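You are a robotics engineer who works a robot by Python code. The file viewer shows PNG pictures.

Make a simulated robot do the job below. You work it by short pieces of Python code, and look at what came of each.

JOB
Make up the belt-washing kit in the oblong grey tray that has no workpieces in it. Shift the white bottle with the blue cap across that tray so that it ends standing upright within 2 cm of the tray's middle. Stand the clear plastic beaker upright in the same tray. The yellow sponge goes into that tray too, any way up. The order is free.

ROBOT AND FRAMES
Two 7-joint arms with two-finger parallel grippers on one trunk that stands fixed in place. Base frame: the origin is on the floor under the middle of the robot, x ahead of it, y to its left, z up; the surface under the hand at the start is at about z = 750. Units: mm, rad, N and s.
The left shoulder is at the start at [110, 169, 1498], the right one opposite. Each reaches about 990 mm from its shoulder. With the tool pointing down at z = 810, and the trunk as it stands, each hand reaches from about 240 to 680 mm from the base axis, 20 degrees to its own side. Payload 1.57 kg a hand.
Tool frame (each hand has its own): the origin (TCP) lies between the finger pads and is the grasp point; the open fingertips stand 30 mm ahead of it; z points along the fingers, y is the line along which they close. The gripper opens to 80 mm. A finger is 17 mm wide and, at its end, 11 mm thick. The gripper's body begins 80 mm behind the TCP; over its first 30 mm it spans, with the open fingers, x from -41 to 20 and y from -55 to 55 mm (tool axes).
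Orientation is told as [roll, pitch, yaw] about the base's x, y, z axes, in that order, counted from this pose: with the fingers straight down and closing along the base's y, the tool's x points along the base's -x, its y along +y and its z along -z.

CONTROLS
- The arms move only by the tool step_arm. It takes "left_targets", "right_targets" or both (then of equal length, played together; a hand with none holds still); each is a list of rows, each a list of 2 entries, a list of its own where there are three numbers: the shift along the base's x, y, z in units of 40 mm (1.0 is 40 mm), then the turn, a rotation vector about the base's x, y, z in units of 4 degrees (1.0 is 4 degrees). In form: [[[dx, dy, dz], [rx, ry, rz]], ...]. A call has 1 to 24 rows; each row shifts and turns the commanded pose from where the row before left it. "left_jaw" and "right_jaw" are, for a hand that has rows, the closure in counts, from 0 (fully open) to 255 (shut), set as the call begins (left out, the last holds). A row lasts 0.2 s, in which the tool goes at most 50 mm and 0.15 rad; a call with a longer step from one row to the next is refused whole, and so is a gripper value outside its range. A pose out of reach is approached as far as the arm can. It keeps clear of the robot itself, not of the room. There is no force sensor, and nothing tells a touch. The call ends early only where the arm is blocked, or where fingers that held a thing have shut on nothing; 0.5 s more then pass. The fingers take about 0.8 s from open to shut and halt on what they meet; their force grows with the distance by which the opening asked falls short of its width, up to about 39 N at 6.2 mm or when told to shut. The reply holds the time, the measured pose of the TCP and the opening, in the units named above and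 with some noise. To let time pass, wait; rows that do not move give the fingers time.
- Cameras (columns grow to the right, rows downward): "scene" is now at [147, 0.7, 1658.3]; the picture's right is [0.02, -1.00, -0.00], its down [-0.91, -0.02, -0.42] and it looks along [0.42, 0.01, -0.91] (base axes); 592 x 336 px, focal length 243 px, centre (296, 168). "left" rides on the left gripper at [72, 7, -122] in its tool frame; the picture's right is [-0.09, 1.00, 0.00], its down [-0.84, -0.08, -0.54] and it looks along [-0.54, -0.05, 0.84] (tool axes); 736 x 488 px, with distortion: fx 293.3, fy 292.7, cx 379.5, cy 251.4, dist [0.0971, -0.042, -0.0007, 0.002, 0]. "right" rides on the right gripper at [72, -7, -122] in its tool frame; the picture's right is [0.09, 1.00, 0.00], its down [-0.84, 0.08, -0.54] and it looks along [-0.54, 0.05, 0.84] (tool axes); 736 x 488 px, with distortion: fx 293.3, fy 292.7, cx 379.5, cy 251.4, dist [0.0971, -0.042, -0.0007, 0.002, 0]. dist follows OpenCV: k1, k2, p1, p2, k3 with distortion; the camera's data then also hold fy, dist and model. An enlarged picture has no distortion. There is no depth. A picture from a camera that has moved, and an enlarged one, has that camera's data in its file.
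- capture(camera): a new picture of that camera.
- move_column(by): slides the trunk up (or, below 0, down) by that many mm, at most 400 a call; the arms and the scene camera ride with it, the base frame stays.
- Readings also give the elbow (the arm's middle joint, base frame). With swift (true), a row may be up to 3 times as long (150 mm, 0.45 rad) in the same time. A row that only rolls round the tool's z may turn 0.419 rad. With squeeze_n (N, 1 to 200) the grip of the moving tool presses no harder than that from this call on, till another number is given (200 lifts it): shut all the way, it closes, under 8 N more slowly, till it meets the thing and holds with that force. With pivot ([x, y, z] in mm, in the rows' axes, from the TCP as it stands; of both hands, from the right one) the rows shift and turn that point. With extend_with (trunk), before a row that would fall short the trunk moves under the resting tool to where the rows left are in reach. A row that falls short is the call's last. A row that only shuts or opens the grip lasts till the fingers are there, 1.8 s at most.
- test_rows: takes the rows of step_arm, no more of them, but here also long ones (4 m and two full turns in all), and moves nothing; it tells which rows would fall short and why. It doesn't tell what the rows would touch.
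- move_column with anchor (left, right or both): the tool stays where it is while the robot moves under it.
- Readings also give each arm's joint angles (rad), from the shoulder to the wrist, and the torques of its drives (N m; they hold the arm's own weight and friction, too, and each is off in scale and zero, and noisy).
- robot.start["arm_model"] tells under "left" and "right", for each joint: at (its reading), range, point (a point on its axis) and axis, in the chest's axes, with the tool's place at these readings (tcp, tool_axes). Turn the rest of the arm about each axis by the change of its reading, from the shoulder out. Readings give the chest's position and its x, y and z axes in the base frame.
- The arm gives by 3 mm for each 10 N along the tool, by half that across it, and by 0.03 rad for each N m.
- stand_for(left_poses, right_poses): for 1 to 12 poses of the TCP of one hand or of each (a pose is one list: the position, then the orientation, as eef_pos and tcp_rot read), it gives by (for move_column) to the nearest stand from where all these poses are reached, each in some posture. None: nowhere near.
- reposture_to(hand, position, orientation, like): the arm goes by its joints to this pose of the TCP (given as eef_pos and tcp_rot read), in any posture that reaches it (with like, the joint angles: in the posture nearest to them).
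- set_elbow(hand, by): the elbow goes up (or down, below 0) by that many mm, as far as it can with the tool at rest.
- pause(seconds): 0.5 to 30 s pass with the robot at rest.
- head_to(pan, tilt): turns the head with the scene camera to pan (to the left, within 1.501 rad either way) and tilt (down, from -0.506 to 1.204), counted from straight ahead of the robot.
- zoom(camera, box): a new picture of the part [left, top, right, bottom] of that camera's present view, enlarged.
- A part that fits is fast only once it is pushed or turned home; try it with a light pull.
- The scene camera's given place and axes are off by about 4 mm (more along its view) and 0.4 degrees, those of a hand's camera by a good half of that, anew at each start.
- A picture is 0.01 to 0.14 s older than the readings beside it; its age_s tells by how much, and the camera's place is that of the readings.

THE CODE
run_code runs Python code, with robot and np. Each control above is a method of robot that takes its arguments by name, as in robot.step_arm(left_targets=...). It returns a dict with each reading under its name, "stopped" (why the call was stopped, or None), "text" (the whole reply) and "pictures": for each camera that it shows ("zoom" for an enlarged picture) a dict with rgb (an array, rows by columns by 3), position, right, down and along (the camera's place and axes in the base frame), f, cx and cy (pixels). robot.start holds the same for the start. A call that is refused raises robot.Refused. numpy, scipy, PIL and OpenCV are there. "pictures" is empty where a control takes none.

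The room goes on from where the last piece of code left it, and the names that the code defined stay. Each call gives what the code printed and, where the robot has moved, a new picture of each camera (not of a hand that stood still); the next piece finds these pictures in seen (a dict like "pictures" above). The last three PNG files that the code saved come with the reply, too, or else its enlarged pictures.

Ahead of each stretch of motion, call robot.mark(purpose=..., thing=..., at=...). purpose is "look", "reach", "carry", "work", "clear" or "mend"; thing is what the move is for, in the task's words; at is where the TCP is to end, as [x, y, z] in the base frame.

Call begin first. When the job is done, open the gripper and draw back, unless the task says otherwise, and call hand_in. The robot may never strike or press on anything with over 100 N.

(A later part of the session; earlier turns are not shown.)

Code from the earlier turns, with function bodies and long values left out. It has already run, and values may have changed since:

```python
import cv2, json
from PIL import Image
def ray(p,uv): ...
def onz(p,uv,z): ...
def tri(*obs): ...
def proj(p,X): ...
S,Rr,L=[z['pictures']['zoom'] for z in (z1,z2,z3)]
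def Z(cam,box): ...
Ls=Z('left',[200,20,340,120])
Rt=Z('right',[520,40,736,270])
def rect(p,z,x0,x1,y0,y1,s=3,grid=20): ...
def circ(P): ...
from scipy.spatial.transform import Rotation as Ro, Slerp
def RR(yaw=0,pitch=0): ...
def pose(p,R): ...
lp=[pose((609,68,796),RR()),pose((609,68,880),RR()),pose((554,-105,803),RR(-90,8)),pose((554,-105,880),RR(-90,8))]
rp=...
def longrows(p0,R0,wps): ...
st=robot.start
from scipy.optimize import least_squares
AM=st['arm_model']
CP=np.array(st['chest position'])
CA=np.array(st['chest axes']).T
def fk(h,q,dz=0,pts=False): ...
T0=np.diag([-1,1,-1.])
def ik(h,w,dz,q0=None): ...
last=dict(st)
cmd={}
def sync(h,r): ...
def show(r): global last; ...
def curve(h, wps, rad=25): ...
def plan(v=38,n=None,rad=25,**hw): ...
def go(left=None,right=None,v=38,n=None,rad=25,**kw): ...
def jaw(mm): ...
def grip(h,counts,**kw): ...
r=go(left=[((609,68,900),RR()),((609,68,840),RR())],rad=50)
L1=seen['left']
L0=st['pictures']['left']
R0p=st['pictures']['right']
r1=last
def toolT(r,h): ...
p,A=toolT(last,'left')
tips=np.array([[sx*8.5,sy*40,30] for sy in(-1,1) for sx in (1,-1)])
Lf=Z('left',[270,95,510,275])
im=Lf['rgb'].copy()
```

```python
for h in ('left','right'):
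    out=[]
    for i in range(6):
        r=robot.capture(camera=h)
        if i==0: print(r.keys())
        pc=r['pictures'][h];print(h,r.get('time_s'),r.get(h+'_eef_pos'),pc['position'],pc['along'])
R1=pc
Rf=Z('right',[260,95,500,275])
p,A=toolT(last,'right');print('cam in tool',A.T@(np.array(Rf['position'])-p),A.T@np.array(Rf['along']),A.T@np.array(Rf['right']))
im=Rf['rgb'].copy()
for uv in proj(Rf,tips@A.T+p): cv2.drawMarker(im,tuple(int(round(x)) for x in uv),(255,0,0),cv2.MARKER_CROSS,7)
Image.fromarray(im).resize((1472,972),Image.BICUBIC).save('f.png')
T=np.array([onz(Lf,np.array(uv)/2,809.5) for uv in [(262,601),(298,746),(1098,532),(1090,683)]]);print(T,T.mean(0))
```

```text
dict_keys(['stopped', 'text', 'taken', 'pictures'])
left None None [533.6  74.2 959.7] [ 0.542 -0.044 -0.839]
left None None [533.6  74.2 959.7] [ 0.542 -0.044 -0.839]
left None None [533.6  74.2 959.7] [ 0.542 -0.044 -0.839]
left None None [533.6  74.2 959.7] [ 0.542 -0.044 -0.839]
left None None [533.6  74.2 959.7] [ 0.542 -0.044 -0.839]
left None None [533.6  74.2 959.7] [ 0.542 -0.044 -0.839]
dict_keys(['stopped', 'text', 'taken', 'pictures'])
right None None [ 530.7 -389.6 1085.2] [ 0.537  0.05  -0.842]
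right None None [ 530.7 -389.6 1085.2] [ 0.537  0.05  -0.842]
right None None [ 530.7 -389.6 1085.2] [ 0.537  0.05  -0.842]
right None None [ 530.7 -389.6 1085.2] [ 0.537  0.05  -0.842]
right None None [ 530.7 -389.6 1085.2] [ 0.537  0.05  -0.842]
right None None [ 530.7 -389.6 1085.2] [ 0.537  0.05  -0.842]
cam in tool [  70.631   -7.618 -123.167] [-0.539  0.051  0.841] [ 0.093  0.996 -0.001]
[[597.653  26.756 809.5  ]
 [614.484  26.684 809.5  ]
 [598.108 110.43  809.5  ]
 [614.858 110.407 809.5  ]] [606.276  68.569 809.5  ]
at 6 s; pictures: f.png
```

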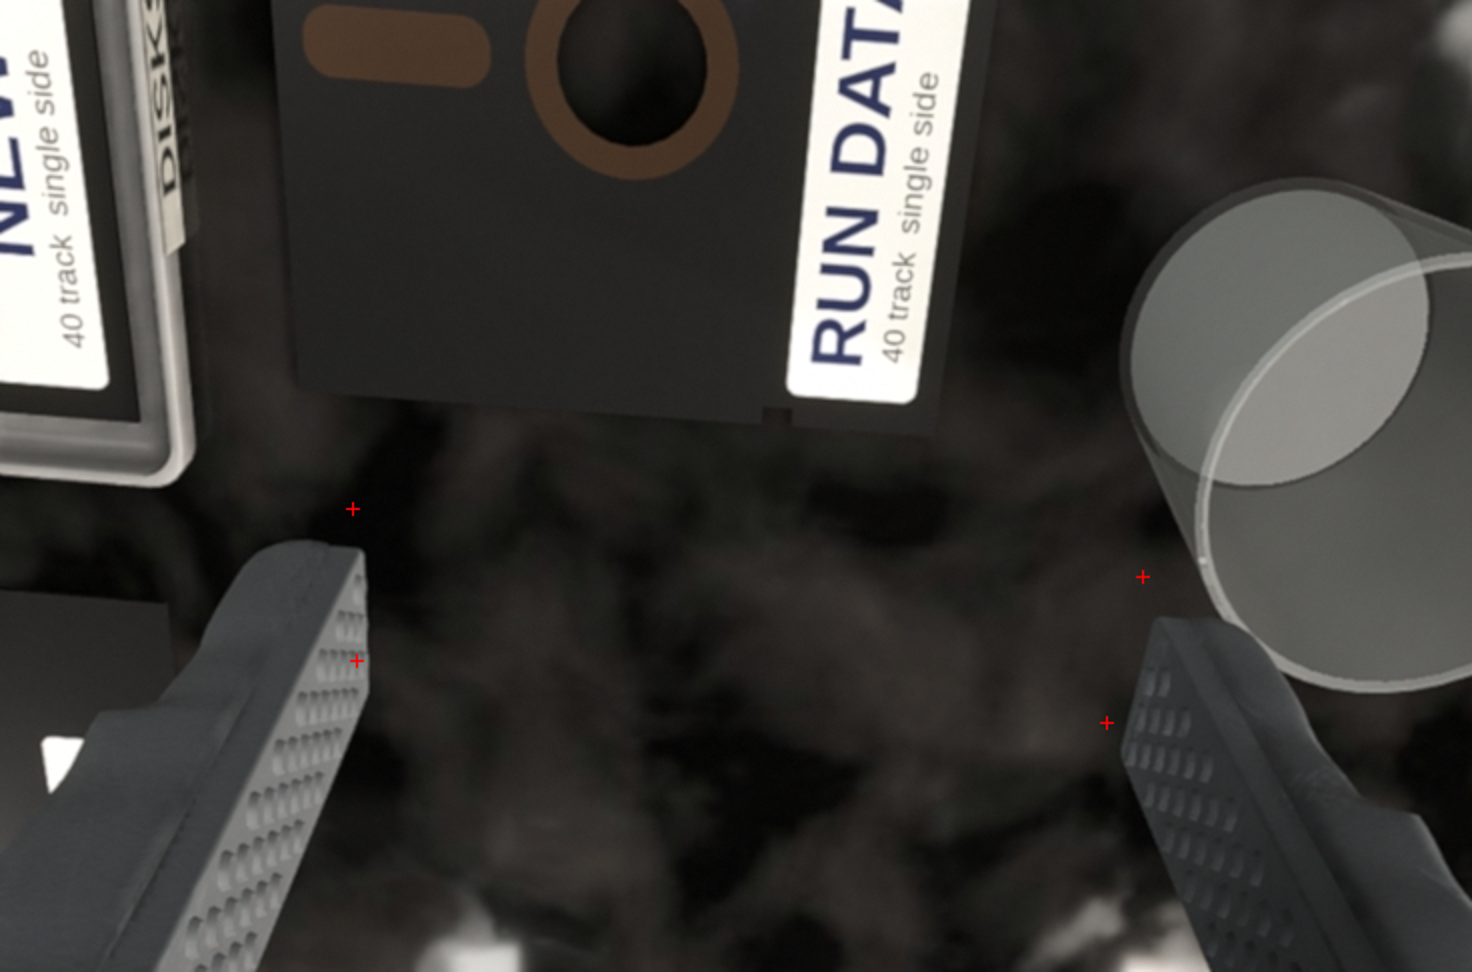

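```python
robot.mark(purpose='reach',thing='yellow sponge',at=[611,68,797])
r=go(left=[((611,68.3,797),RR())],n=4)
r=grip('left',255,squeeze_n=10)
```

```text
t 7.3 stopped None chest [3.9, -0.7, 1356.9]
  left [608.7, 69.5, 796.6] [0.004, -0.002, 0.004] 80.1 [0.483, 0.248, -0.438, 0.141, -0.606, -0.51, 0.229] [1.51, 10.87, -5.44, 2.41, -0.08, -0.07, 0.0]
  right [601.0, -382.1, 961.9] [0.001, 0.002, -0.002] 80.3 [1.353, 0.515, -0.627, -0.014, -0.024, -0.501, -0.096] [-0.27, 9.23, -0.43, 3.12, -0.01, -0.02, -0.04]
t 11.3 stopped None chest [3.7, -0.6, 1357.0]
  left [610.2, 68.6, 796.8] [0.007, 0.002, 0.005] 39.9 [0.48, 0.255, -0.435, 0.134, -0.59, -0.508, 0.241] [0.31, 7.04, -3.93, 1.32, 0.03, -0.39, 0.07]
  right [600.9, -382.0, 962.0] [0.001, 0.002, -0.002] 80.3 [1.351, 0.515, -0.627, -0.014, -0.024, -0.501, -0.096] [0.33, 9.34, -0.7, 2.83, -0.02, -0.01, -0.03]
at 11 s; pictures: scene, left
```

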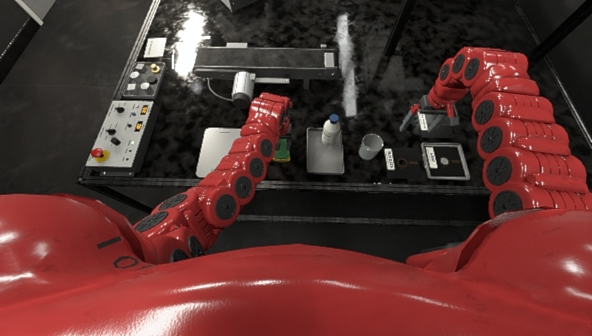

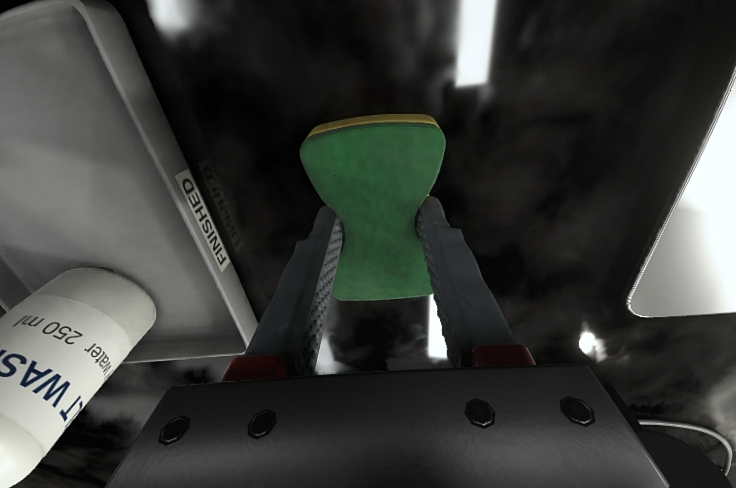

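```python
L2=seen['left'];r2=last;Lf2=Z('left',[270,95,510,275])
robot.mark(purpose='carry',thing='yellow sponge',at=[552,-102,803])
r=go(left=[((609,66,845),RR()),((553,-102,850),RR(-90,8)),((553,-102,833),RR(-90,8))],rad=25)
L3=r['pictures'].get('left');r3=r
Rz=Z('right',[520,20,736,200]);Sz=Z('scene',[280,120,380,190])
```

```text
t 15.1 stopped None chest [3.8, -1.4, 1358.2]
  left [551.7, -103.2, 834.4] [-0.141, -0.002, -1.567] 36.9 [0.051, 0.394, -0.358, 0.021, -0.168, -0.487, -0.897] [1.22, 12.37, -2.56, 2.95, 0.04, -0.18, 0.04]
  right [601.1, -382.1, 961.9] [0.001, 0.002, -0.002] 80.3 [1.353, 0.515, -0.627, -0.016, -0.024, -0.501, -0.096] [-0.09, 9.22, -0.15, 2.87, 0.0, -0.03, -0.08]
at 15 s; pictures: scene, left, 053_zoom.png, 056_zoom.png, 057_zoom.png
```

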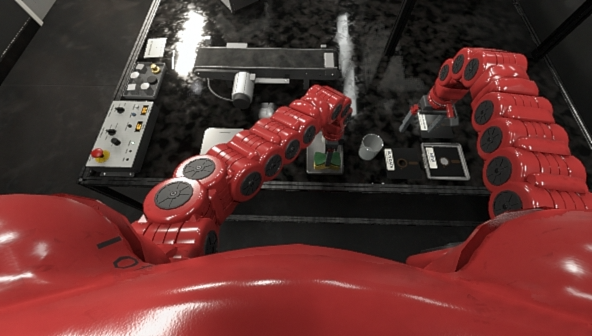

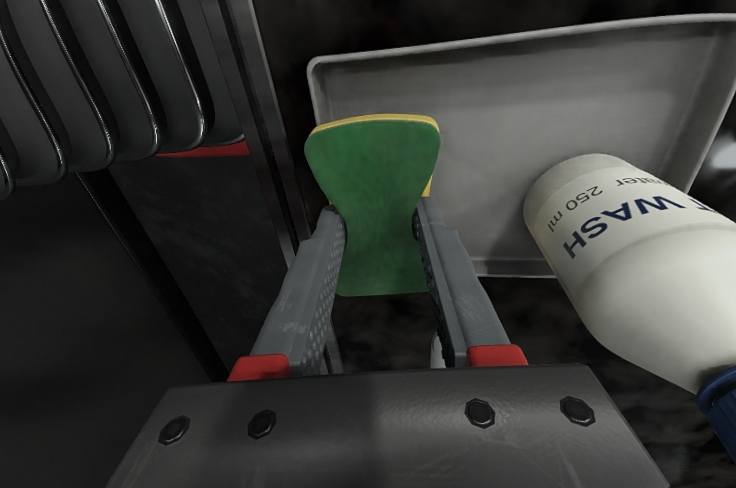

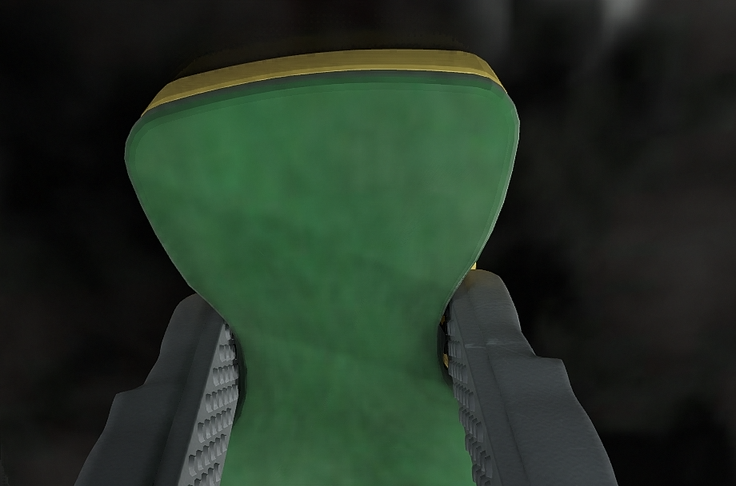

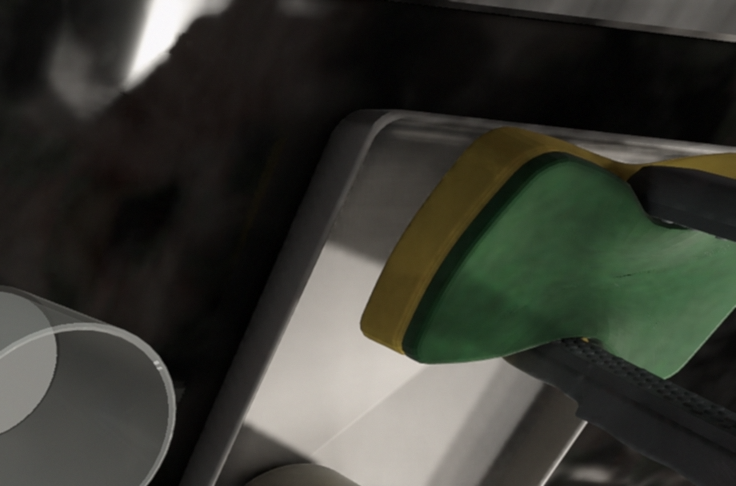

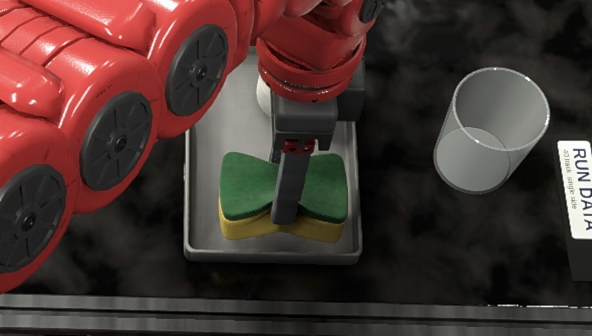

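```python
for r_,pc in ((st,L0),(r1,L1),(r2,L2),(r3,L3)):
    p,A=toolT(r_,'left');print(A.T@(np.array(pc['position'])-p),A.T@np.array(pc['along']),A.T@np.array(pc['right']))
def camA(pc): return np.array([pc['right'],pc['down'],pc['along']]).T
MC={'left':np.mean([toolT(r_,'left')[1].T@camA(pc) for r_,pc in ((st,L0),(r1,L1),(r2,L2),(r3,L3))],0),
    'right':np.mean([toolT(r_,'right')[1].T@camA(pc) for r_,pc in ((st,R0p),(r1,R1),(r3,Rz))],0)}
MP={'left':np.mean([toolT(r_,'left')[1].T@(pc['position']-toolT(r_,'left')[0]) for r_,pc in ((st,L0),(r1,L1),(r2,L2),(r3,L3))],0),
    'right':np.mean([toolT(r_,'right')[1].T@(pc['position']-toolT(r_,'right')[0]) for r_,pc in ((st,R0p),(r1,R1),(r3,Rz))],0)}
MT={}
for h,pc,uv in (('left',Lf,[(262,601),(298,746),(1098,532),(1090,683)]),('right',Rf,[(363,549),(369,695),(1158,617),(1122,760)])):
    D=np.array([MC[h]@np.array([(u/2-pc['cx'])/pc['f'],(v/2-pc['cy'])/pc['f'],1]) for u,v in uv]);D/=D[:,2:]
    H=82/(D[2:,1].mean()-D[:2,1].mean());MT[h]=np.array([0,0,30])-H*D.mean(0);print(h,MP[h],MT[h])
def fix(pc,h):
    A=camA(pc)@np.linalg.inv(MC[h]);q=dict(pc);q['tcp']=np.array(pc['position'])-A@MP[h];q['A']=A;q['position']=q['tcp']+A@MT[h];return q
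F3=fix(L3,'left');print(F3['tcp'],fix(L2,'left')['tcp'],fix(L1,'left')['tcp'])
Image.fromarray(np.hstack([rect(p_,772,495,725,-185,-15,3,10) for p_ in (F3,fix(L1,'left'),fix(Rt,'right'))])).save('t.png')
```

```text
[  74.048    5.605 -120.858] [-0.542 -0.048  0.839] [-0.091  0.996 -0.001]
[  74.252    4.331 -120.432] [-0.54  -0.049  0.84 ] [-0.093  0.996 -0.002]
[  74.515    7.028 -122.405] [-0.541 -0.051  0.84 ] [-0.091  0.996  0.002]
Traceback (most recent call last):
  File "code12", line 3, in <module>
    p,A=toolT(r_,'left');print(A.T@(np.array(pc['position'])-p),A.T@np.array(pc['along']),A.T@np.array(pc['right']))
                                             ~~^^^^^^^^^^^^
TypeError: 'NoneType' object is not subscriptable
at 15 s; pictures: none, as the robot has not moved
```

```python
L3=robot.capture(camera='left')['pictures']['left']
def camA(pc): return np.array([pc['right'],pc['down'],pc['along']]).T
OB={'left':((st,L0),(r1,L1),(r2,L2),(r3,L3)),'right':((st,R0p),(r1,R1))}
MC={h:np.mean([toolT(r_,h)[1].T@camA(pc) for r_,pc in OB[h]],0) for h in OB}
MP={h:np.mean([toolT(r_,h)[1].T@(pc['position']-toolT(r_,h)[0]) for r_,pc in OB[h]],0) for h in OB}
MT={}
for h,pc,uv in (('left',Lf,[(262,601),(298,746),(1098,532),(1090,683)]),('right',Rf,[(363,549),(369,695),(1158,617),(1122,760)])):
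    D=np.array([MC[h]@np.array([(u/2-pc['cx'])/pc['f'],(v/2-pc['cy'])/pc['f'],1]) for u,v in uv]);D/=D[:,2:]
    H=82/(D[2:,1].mean()-D[:2,1].mean());MT[h]=np.array([0,0,30])-H*D.mean(0);print(h,MP[h],MT[h])
def fix(pc,h):
    A=camA(pc)@np.linalg.inv(MC[h]);q=dict(pc);q['tcp']=np.array(pc['position'])-A@MP[h];q['A']=A;q['position']=q['tcp']+A@MT[h];return q
F3=fix(L3,'left');print(F3['tcp'],fix(L2,'left')['tcp'],fix(L1,'left')['tcp'])
Image.fromarray(np.hstack([rect(p_,772,495,725,-185,-15,3,10) for p_ in (F3,fix(L1,'left'),fix(Rt,'right'))])).save('t.png')
```

```text
left [  73.795    6.174 -121.384] [  70.972    6.394 -117.202]
right [  70.906   -8.742 -123.278] [  75.199   -9.623 -123.954]
[ 553.37  -104.486  834.543] [609.508  69.193 797.862] [607.574  68.709 838.395]
at 15 s; pictures: t.png
```

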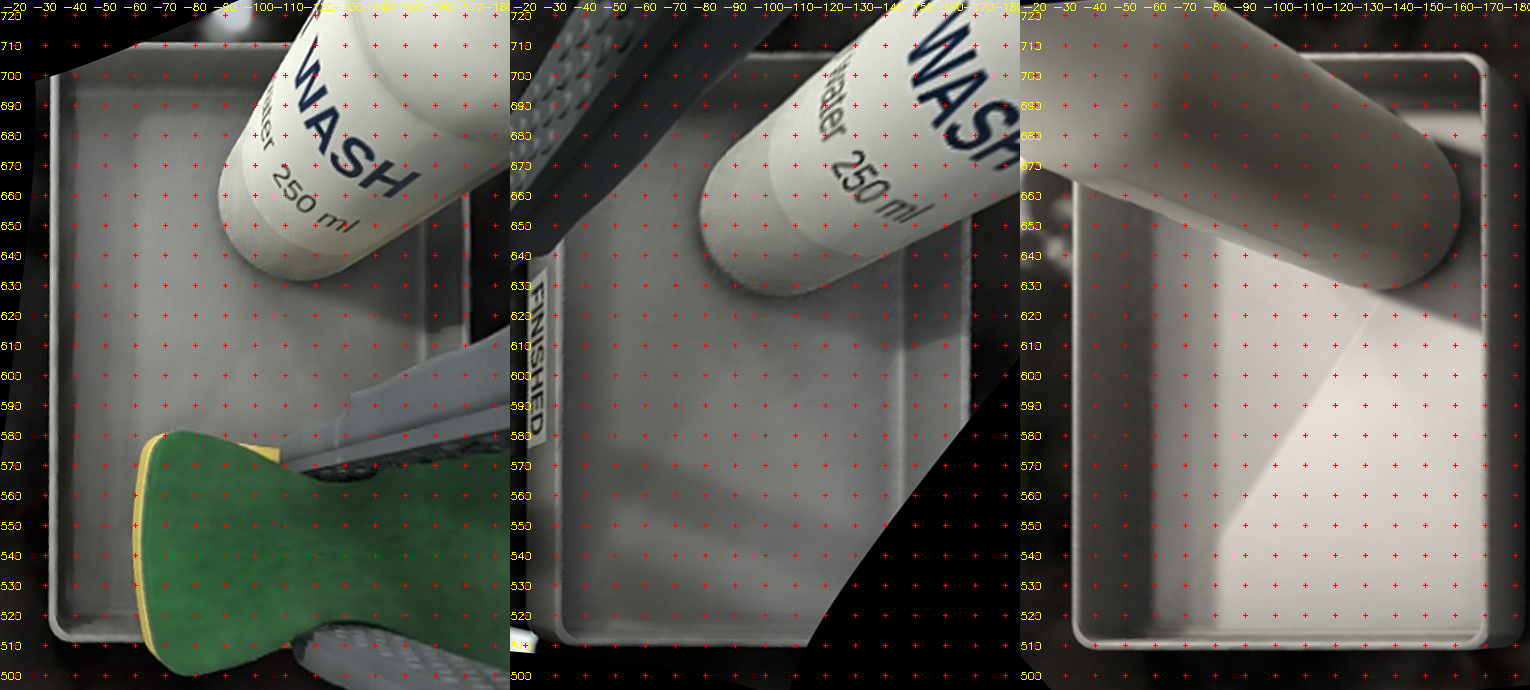

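```python
La=fix(Z('left',[285,25,455,140]),'left')
Lb=fix(Z('left',[285,100,475,230]),'left')
Lc=fix(Z('left',[560,0,736,120]),'left')
print(La['position'])
im=rect(La,752,495,600,-80,-20,8,10);im=np.clip((im.astype(float)-30)*2,0,255).astype(np.uint8)
Image.fromarray(im).save('t.png')
Image.fromarray(La['rgb']).save('a.png');Image.fromarray(Lb['rgb']).save('b.png')
```

```text
[575.843 -33.328 949.631]
at 15 s; pictures: t.png, a.png, b.png
```

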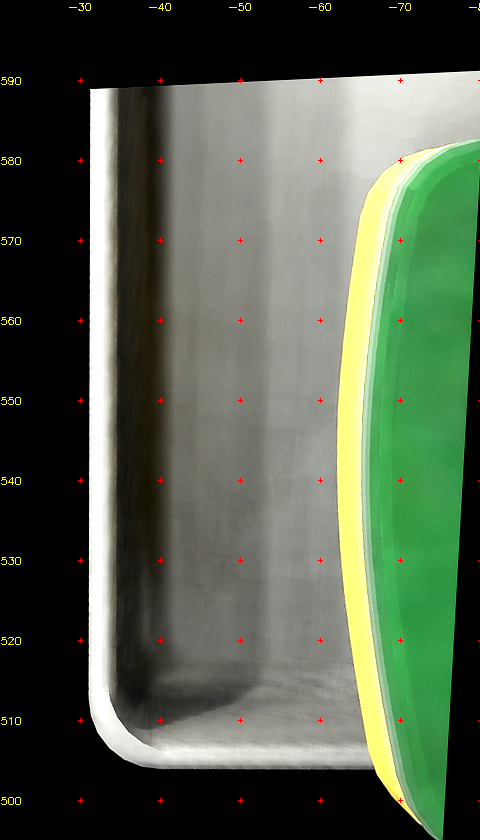

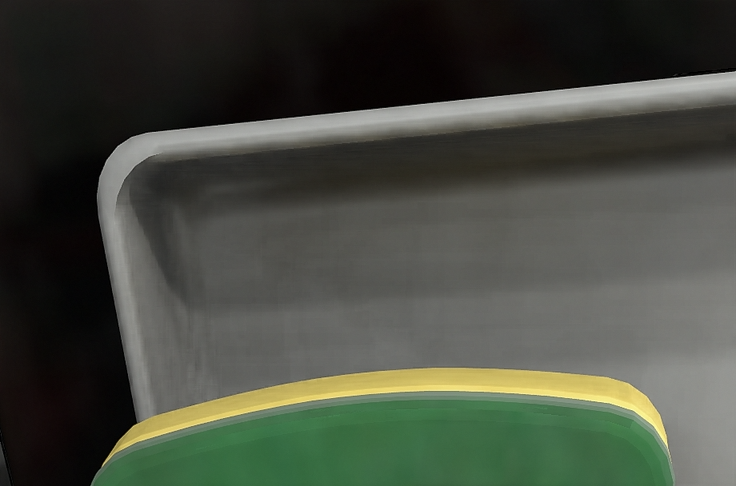

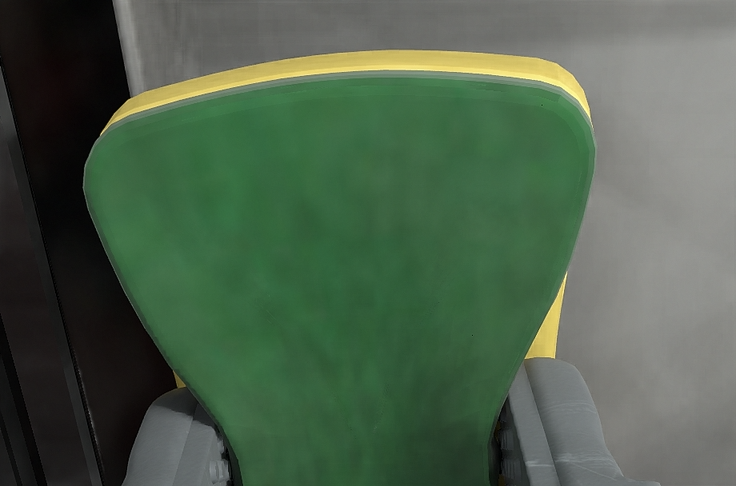

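```python
robot.mark(purpose='carry',thing='yellow sponge',at=[555,-101,803])
r=go(left=[((555.5,-101,822),RR(-90,8)),((555,-101,802.5),RR(-90,8))],n=5)
robot.mark(purpose='clear',thing='yellow sponge',at=[555,-101,803])
r=grip('left',0)
Rz=Z('right',[520,20,736,200]);Sz=Z('scene',[280,120,380,190])
```

```text
t 16.5 stopped None chest [3.5, -1.4, 1358.2]
  left [555.6, -100.4, 803.2] [-0.141, -0.002, -1.567] 36.8 [-0.124, 0.384, -0.243, 0.023, -0.113, -0.468, -0.956] [0.78, 11.42, -1.47, 1.18, 0.09, -0.19, 0.04]
  right [601.0, -382.1, 962.0] [0.001, 0.002, -0.002] 80.3 [1.351, 0.515, -0.627, -0.016, -0.024, -0.499, -0.096] [-0.18, 9.18, -0.16, 2.81, -0.07, -0.04, -0.05]
t 18.2 stopped None chest [3.8, -1.4, 1358.2]
  left [554.0, -99.4, 802.4] [-0.142, 0.0, -1.567] 80.1 [-0.122, 0.384, -0.243, 0.023, -0.115, -0.468, -0.956] [0.52, 13.45, -1.91, 2.76, 0.17, -0.12, 0.04]
  right [601.1, -382.1, 961.9] [0.001, 0.002, -0.002] 80.3 [1.351, 0.515, -0.627, -0.016, -0.024, -0.501, -0.096] [0.01, 9.42, -0.5, 2.55, -0.04, -0.04, -0.02]
at 18 s; pictures: scene, left, 066_zoom.png, 067_zoom.png
```

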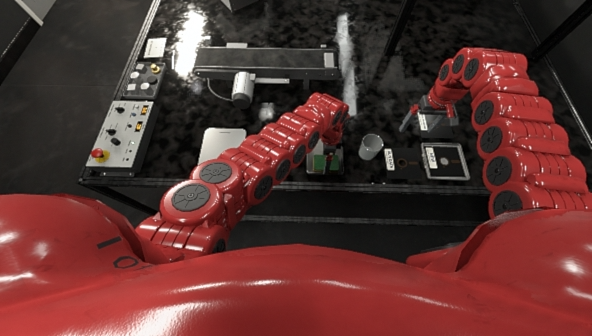

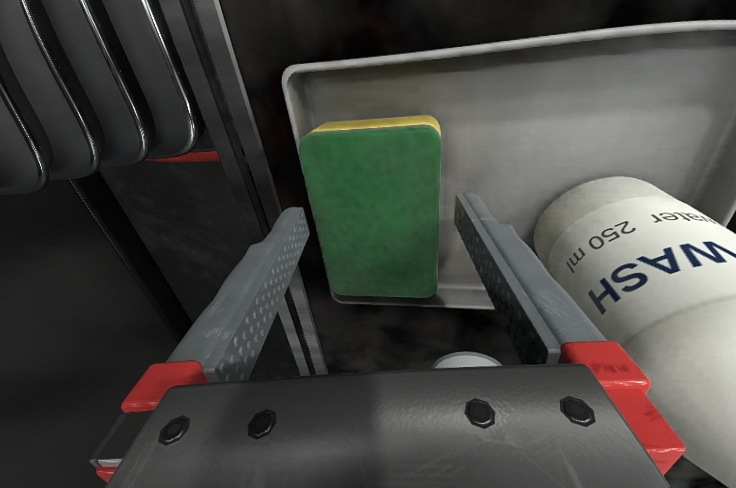

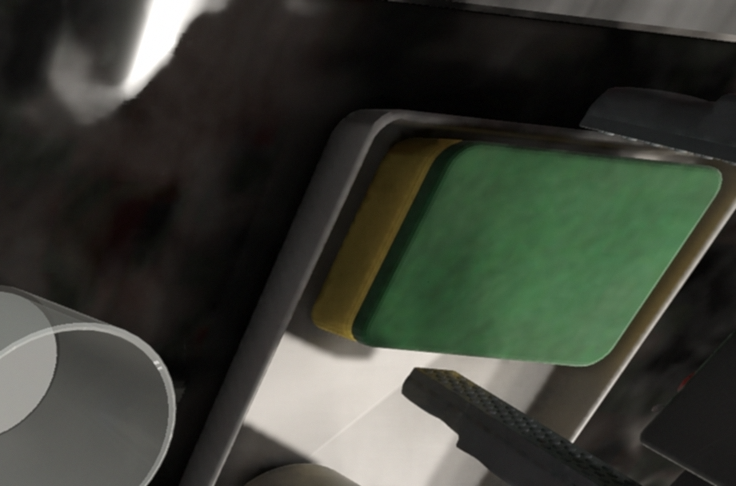

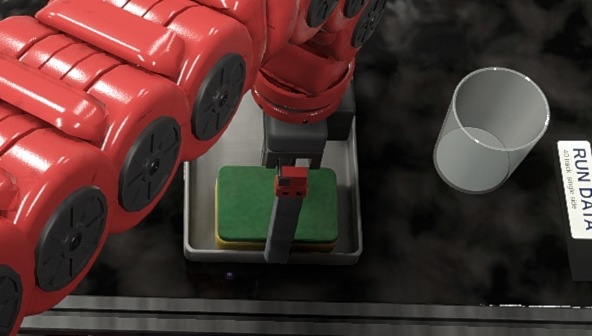

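```python
F4=fix(seen['left'],'left');Rz4=fix(Rz,'right')
Image.fromarray(np.hstack([rect(p_,783,495,625,-185,-15,4,10) for p_ in (F4,Rz4)])).save('t.png')
FR=fix(Rr,'right');FL=fix(L,'left')
print('cap',tri((FR,(575,429)),(FL,(264,356))))
print('beaker top',tri((FR,(259,243)),(FL,(75,260))))
for z in (753,756):
  print('bottle foot L3',circ([onz(F3,uv,z) for uv in [(525,220),(524,198),(535,176),(556,161),(590,153),(615,157)]]))
  print('bottle foot R',circ([onz(fix(Rt,'right'),uv,z) for uv in [(250,402),(244,380),(255,353),(283,330),(315,321)]]))
for z in (836,839,842):
  print(z,'beaker top R',circ([onz(fix(Rt,'right'),uv,z) for uv in [(30,320),(45,268),(90,224),(147,209),(200,232),(217,280),(200,332),(160,367),(103,386),(50,366)]]))
print('beaker bot R',circ([onz(FR,uv,751) for uv in [(165,212),(175,178),(200,157),(222,153),(170,232)]]))
def rings(pc,RS,sc=1):
    im=cv2.resize(pc['rgb'],None,fx=sc,fy=sc,interpolation=cv2.INTER_CUBIC);t=np.linspace(0,2*np.pi,60)
    for x,y,z,d in RS:
        for uv in proj(pc,np.c_[x+d/2*np.cos(t),y+d/2*np.sin(t),np.full(60,z)]):
            if np.abs(uv).max()<5000: cv2.circle(im,tuple(int(round(v*sc)) for v in uv),1,(255,0,0),-1)
    return im
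B=[(664,-122,754,57),(664,-122,855,57),(664,-122,906,29),(664,-122,888,29)]
Image.fromarray(np.vstack([np.hstack([rings(FR,B),rings(FL,B)]),np.hstack([rings(F3,B),rings(fix(L1,'left'),B)])])).save('a.png')
```

```text
cap (array([ 663.3, -119.5,  904.2]), [1.4, 1.4])
beaker top (array([ 607. , -270.2,  833.9]), [0.7, 0.7])
bottle foot L3 [ 665.8 -121.5   58.     0.4]
bottle foot R [ 664.1 -119.3   57.9    0.1]
bottle foot L3 [ 664.4 -120.2   57.1    0.4]
bottle foot R [ 662.9 -121.7   57.3    0.1]
836 beaker top R [ 608.3 -270.7   73.5    0.3]
839 beaker top R [ 607.4 -272.1   72.6    0.3]
842 beaker top R [ 606.4 -273.5   71.7    0.3]
beaker bot R [ 608.6 -270.8   65.1    0.3]
at 18 s; pictures: t.png, a.png
```

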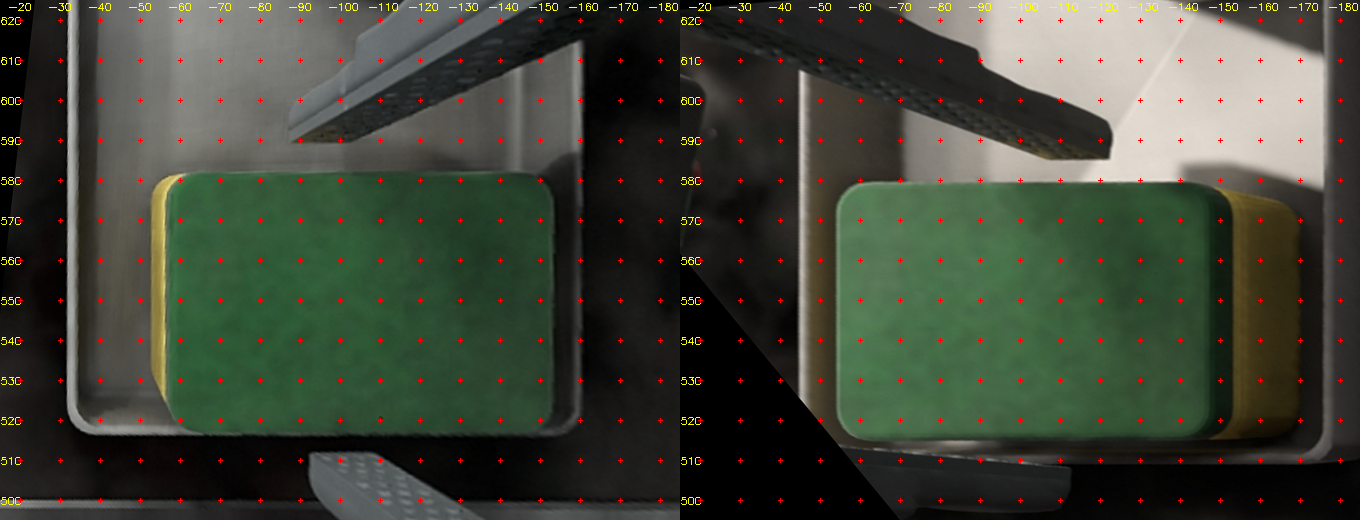

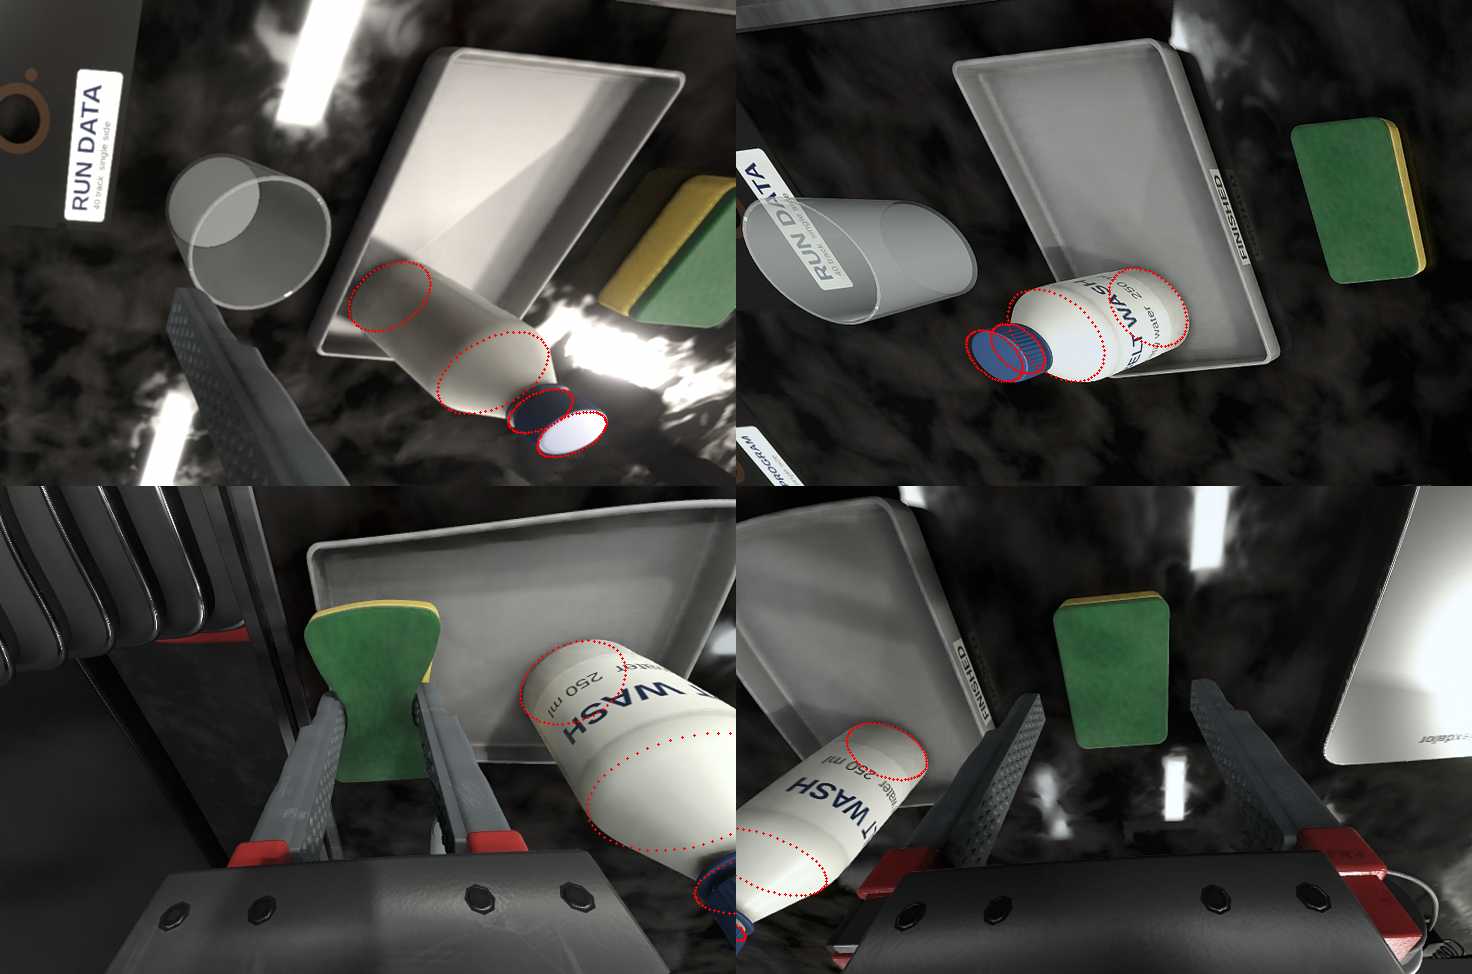

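```python
robot.mark(purpose='clear',thing='yellow sponge',at=[590,160,920])
r=go(left=[((558,-101,875),RR(-90,8)),((590,160,920),RR(-90,0))],rad=40)
robot.mark(purpose='reach',thing='white bottle with the blue cap',at=[664,-121,845])
r=go(right=[((664,-120.5,960),RR()),((664,-120.5,845),RR())],rad=22,v=34)
R5=fix(robot.capture(camera='right')['pictures']['right'],'right');L5=fix(robot.capture(camera='left')['pictures']['left'],'left')
print(R5['tcp'])
B=[(664,-121,754,57),(664,-121,850,57),(664,-121,905,29)]
Image.fromarray(rings(R5,B,2)).save('a.png')
Image.fromarray(np.hstack([rect(p_,772,495,725,-185,-15,3,10) for p_ in (R5,L5)])).save('t.png')
```

```text
t 23.7 stopped None chest [2.7, -1.0, 1357.0]
  left [587.9, 160.2, 920.6] [-0.002, -0.001, -1.57] 80.1 [-0.497, 0.195, 0.52, 0.349, 0.955, -0.688, -1.241] [0.49, 9.85, 5.04, 1.97, -0.06, -0.1, 0.02]
  right [600.8, -381.6, 961.8] [0.001, 0.002, -0.002] 80.3 [1.353, 0.517, -0.627, -0.016, -0.021, -0.499, -0.096] [0.44, 9.27, -0.65, 3.11, -0.02, -0.02, -0.06]
t 27.6 stopped None chest [3.8, -0.5, 1356.8]
  left [587.9, 160.7, 920.5] [-0.002, -0.001, -1.57] 80.1 [-0.496, 0.195, 0.52, 0.351, 0.958, -0.688, -1.239] [0.26, 10.47, 5.07, 2.17, -0.04, -0.05, 0.03]
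  right [664.0, -121.4, 849.0] [-0.001, 0.0, -0.002] 80.3 [0.422, 0.471, -0.337, -0.068, -0.108, -0.391, 0.288] [0.68, 13.09, -1.78, 2.7, 0.02, 0.0, 0.0]
[ 663.674 -118.597  848.677]
at 28 s; pictures: scene, right, left, a.png, t.png
```

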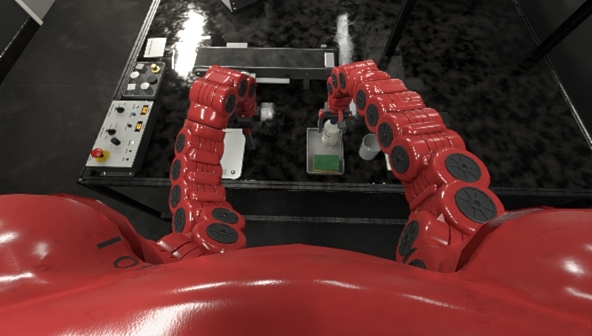

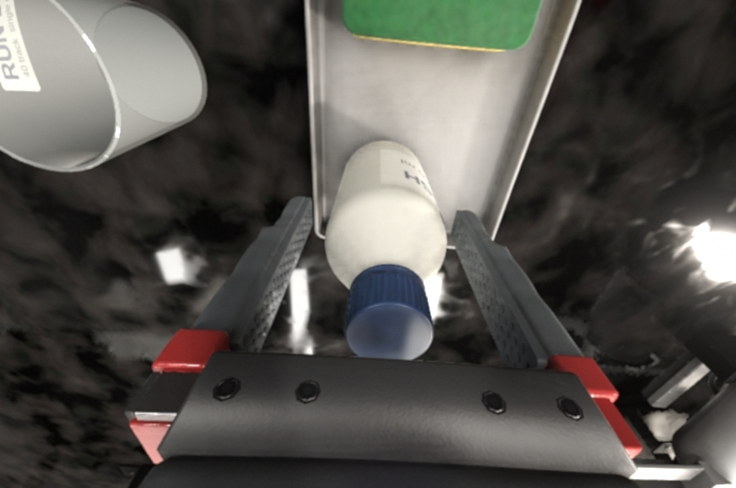

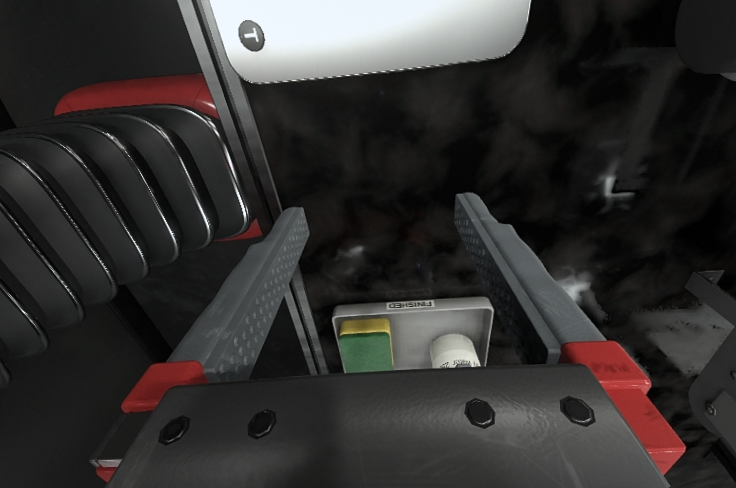

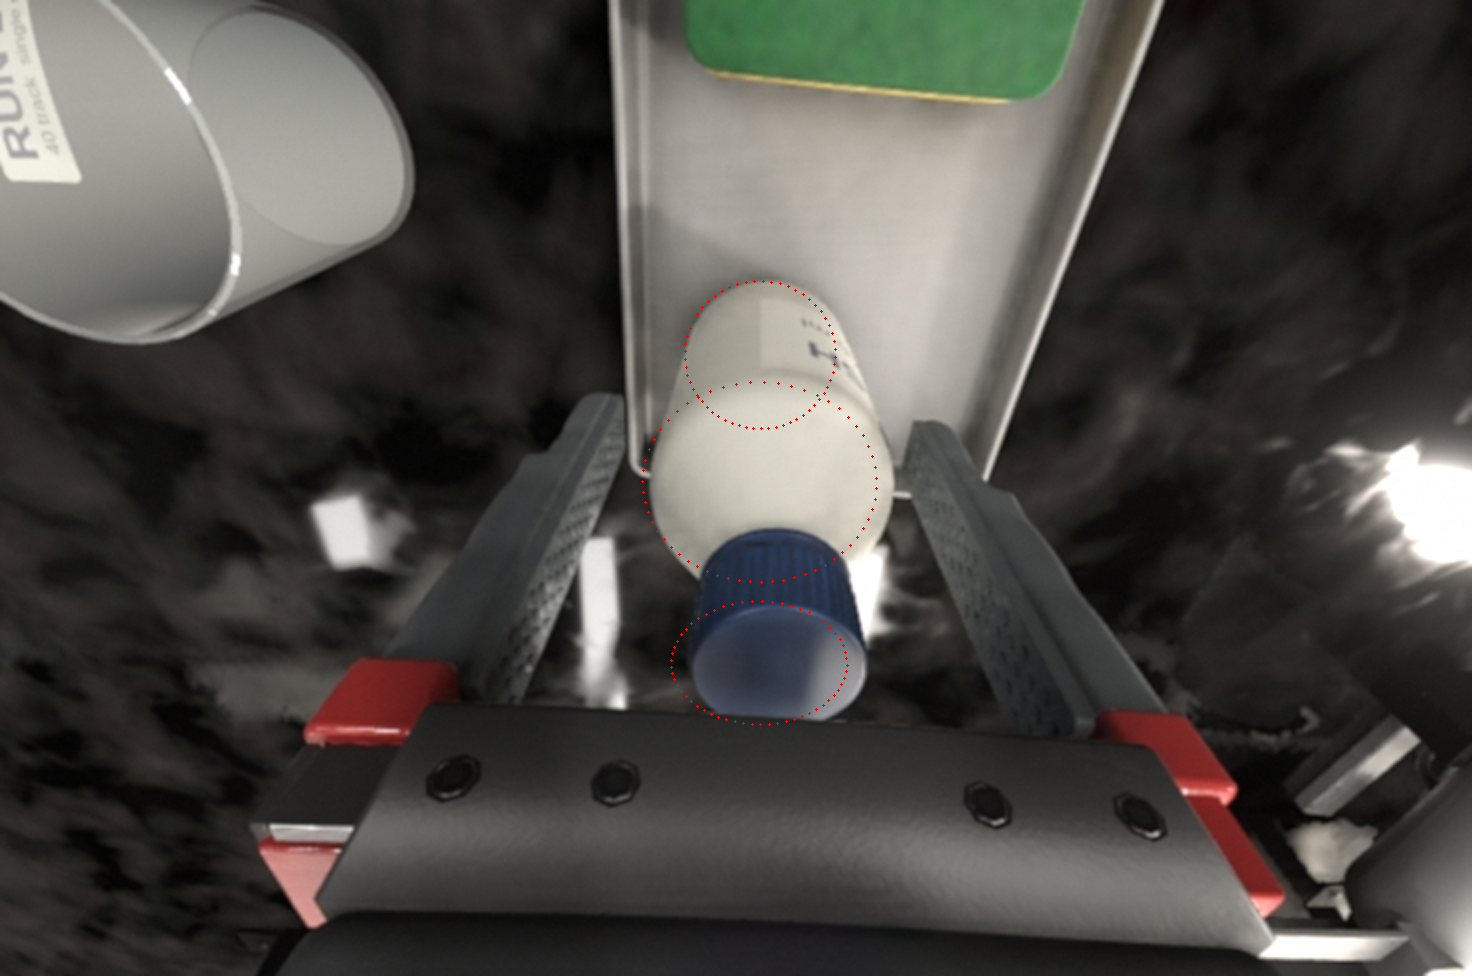

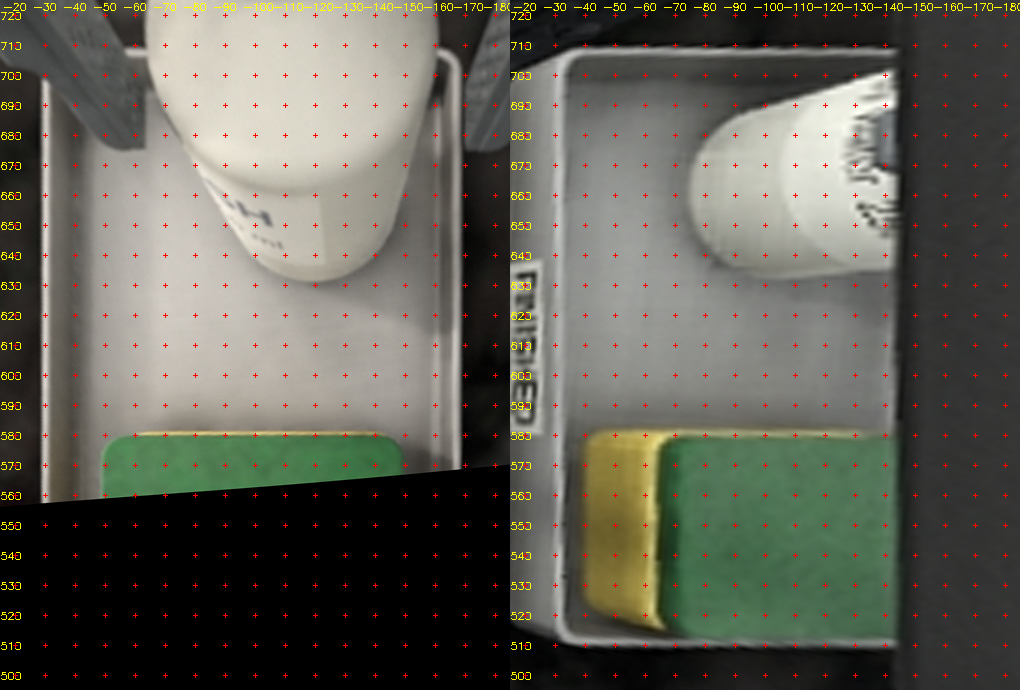

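```python
r=grip('right',255,squeeze_n=25)
assert 50<r['right_grip_width']<62
robot.mark(purpose='carry',thing='white bottle with the blue cap',at=[612.5,-89,848])
r=go(right=[((663,-120,857),RR()),((613.5,-89.5,857),RR()),((612.5,-89,845),RR())],rad=10,n=8)
R6=fix(robot.capture(camera='right')['pictures']['right'],'right');L6=fix(Z('left',[320,280,500,380]),'left')
print(R6['tcp'])
Image.fromarray(np.hstack([rect(p_,772,495,725,-185,-15,3,10) for p_ in (R6,L6)])).save('t.png')
Image.fromarray(L6['rgb']).save('a.png')
```

```text
t 29.0 stopped None chest [4.1, -0.6, 1356.7]
  left [588.1, 160.7, 920.4] [-0.002, -0.001, -1.57] 80.1 [-0.496, 0.195, 0.52, 0.351, 0.958, -0.688, -1.239] [0.72, 10.29, 5.41, 1.2, 0.01, -0.06, 0.02]
  right [663.5, -120.8, 846.9] [-0.004, 0.004, -0.004] 59.3 [0.417, 0.469, -0.333, -0.066, -0.112, -0.393, 0.288] [-0.09, 17.05, -1.61, 2.43, -0.13, 0.65, -0.07]
t 31.0 stopped None chest [4.1, -0.5, 1356.8]
  left [588.1, 160.7, 920.4] [-0.002, -0.001, -1.57] 80.1 [-0.496, 0.195, 0.52, 0.351, 0.958, -0.688, -1.239] [0.87, 10.19, 5.12, 1.68, 0.05, -0.02, 0.05]
  right [610.6, -90.8, 847.9] [-0.004, 0.003, -0.004] 59.3 [0.555, 0.543, -0.513, -0.173, 0.059, -0.304, 0.438] [0.04, 13.78, 0.24, 4.18, -0.03, 0.05, -0.03]
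[611.911 -86.722 847.169]
at 31 s; pictures: scene, right, t.png, a.png
```

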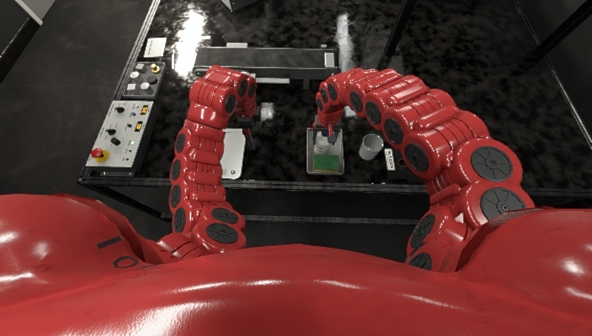

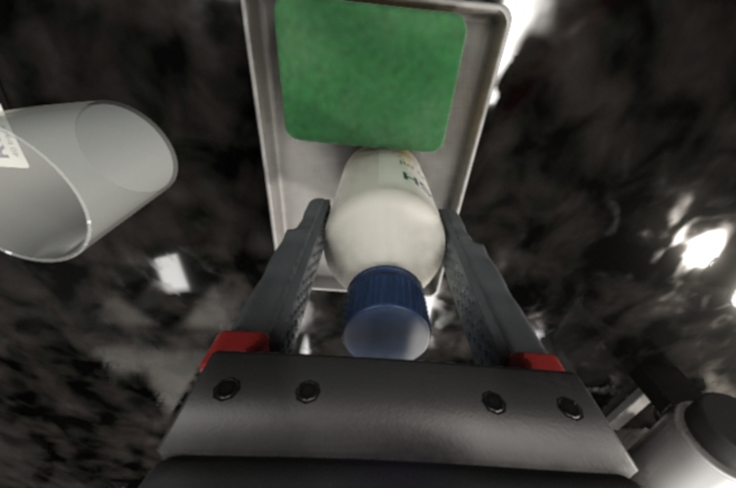

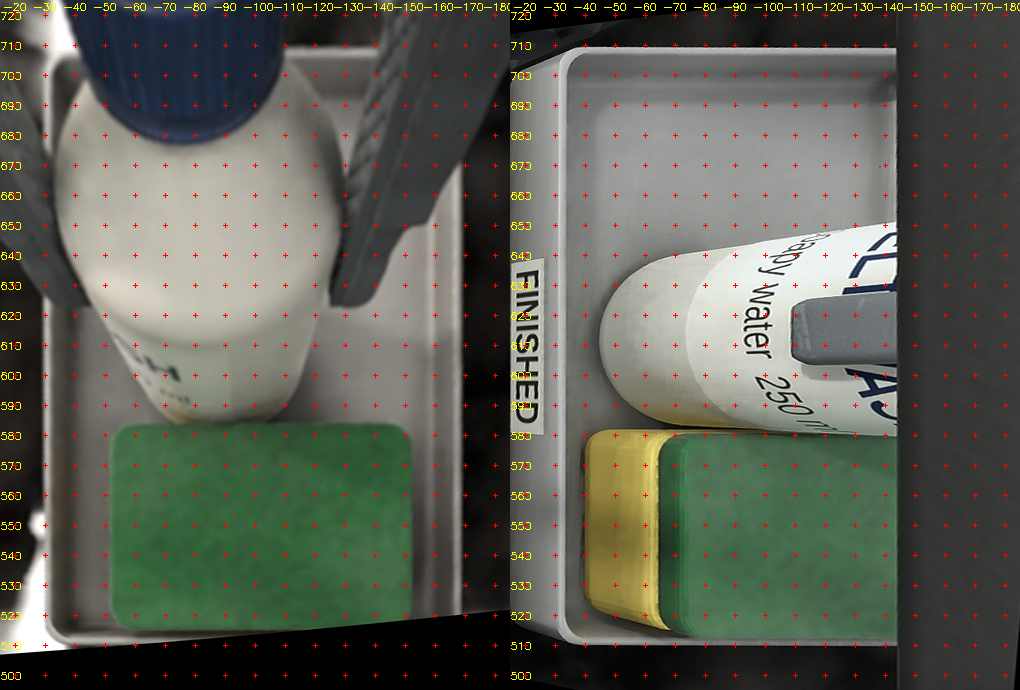

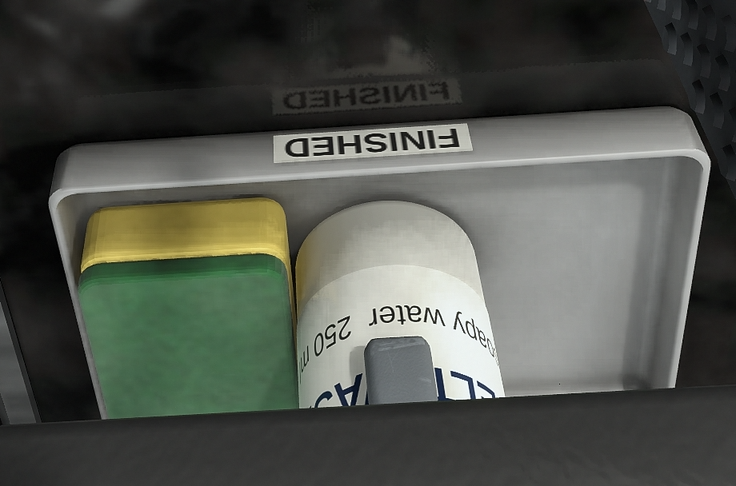

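```python
RtF=fix(Rt,'right')
obs=[(RtF,[(30,320),(45,268),(90,224),(147,209),(200,232),(217,280),(200,332),(160,367),(103,386),(50,366)]),
     (R5,[(55,0),(90,38),(110,75),(121,120),(112,152),(95,166),(70,172),(35,166),(2,151)]),
     (R6,[(20,138),(60,172),(83,203),(91,230),(80,253),(50,263),(20,259)])]
for z in (833,836,839): print(z,[circ([onz(pc,uv,z) for uv in U]) for pc,U in obs])
robot.mark(purpose='clear',thing='white bottle with the blue cap',at=[612.5,-89,952])
r=grip('right',0)
robot.mark(purpose='reach',thing='clear plastic beaker',at=[609,-271,836])
r=go(right=[((612.5,-89,953),RR()),((609,-272,945),RR()),((609,-272,876),RR())],rad=22,v=34)
R7=fix(robot.capture(camera='right')['pictures']['right'],'right');print(R7['tcp']);Rf7=fix(Z('right',[260,95,500,275]),'right')
Image.fromarray(Rf7['rgb']).resize((1472,972),Image.BICUBIC).save('f.png')
```

```text
833 [array([ 609.3, -269.2,   74.3,    0.3]), array([ 609.4, -270.9,   76.1,    0.2]), array([ 611.6, -272.3,   76.2,    0.1])]
836 [array([ 608.3, -270.7,   73.5,    0.3]), array([ 608.9, -267.8,   74.4,    0.2]), array([ 609.9, -268.5,   74.6,    0.1])]
839 [array([ 607.4, -272.1,   72.6,    0.3]), array([ 608.5, -264.7,   72.8,    0.2]), array([ 608.3, -264.6,   72.9,    0.1])]
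t 31.5 stopped None chest [3.7, -0.4, 1356.8]
  left [589.1, 160.3, 921.3] [0.0, -0.001, -1.57] 80.1 [-0.496, 0.195, 0.52, 0.351, 0.956, -0.688, -1.239] [0.19, 10.21, 5.31, 1.65, -0.06, -0.06, -0.05]
  right [610.8, -90.8, 847.7] [-0.004, 0.003, -0.004] 79.6 [0.552, 0.541, -0.51, -0.171, 0.056, -0.304, 0.438] [0.12, 11.14, 0.17, 2.35, -0.04, -0.19, -0.01]
t 36.6 stopped None chest [3.5, -0.6, 1356.6]
  left [588.9, 160.2, 921.5] [0.0, -0.001, -1.568] 80.1 [-0.501, 0.195, 0.524, 0.349, 0.962, -0.686, -1.239] [0.49, 10.38, 4.87, 2.12, -0.02, -0.04, -0.05]
  right [608.6, -273.0, 877.0] [0.004, -0.003, -0.003] 79.6 [0.881, 0.227, -0.522, 0.232, -0.768, -0.613, -0.309] [-0.01, 11.19, -8.67, 2.01, -0.08, 0.06, -0.05]
[ 608.992 -270.32   877.745]
at 37 s; pictures: scene, right, f.png
```

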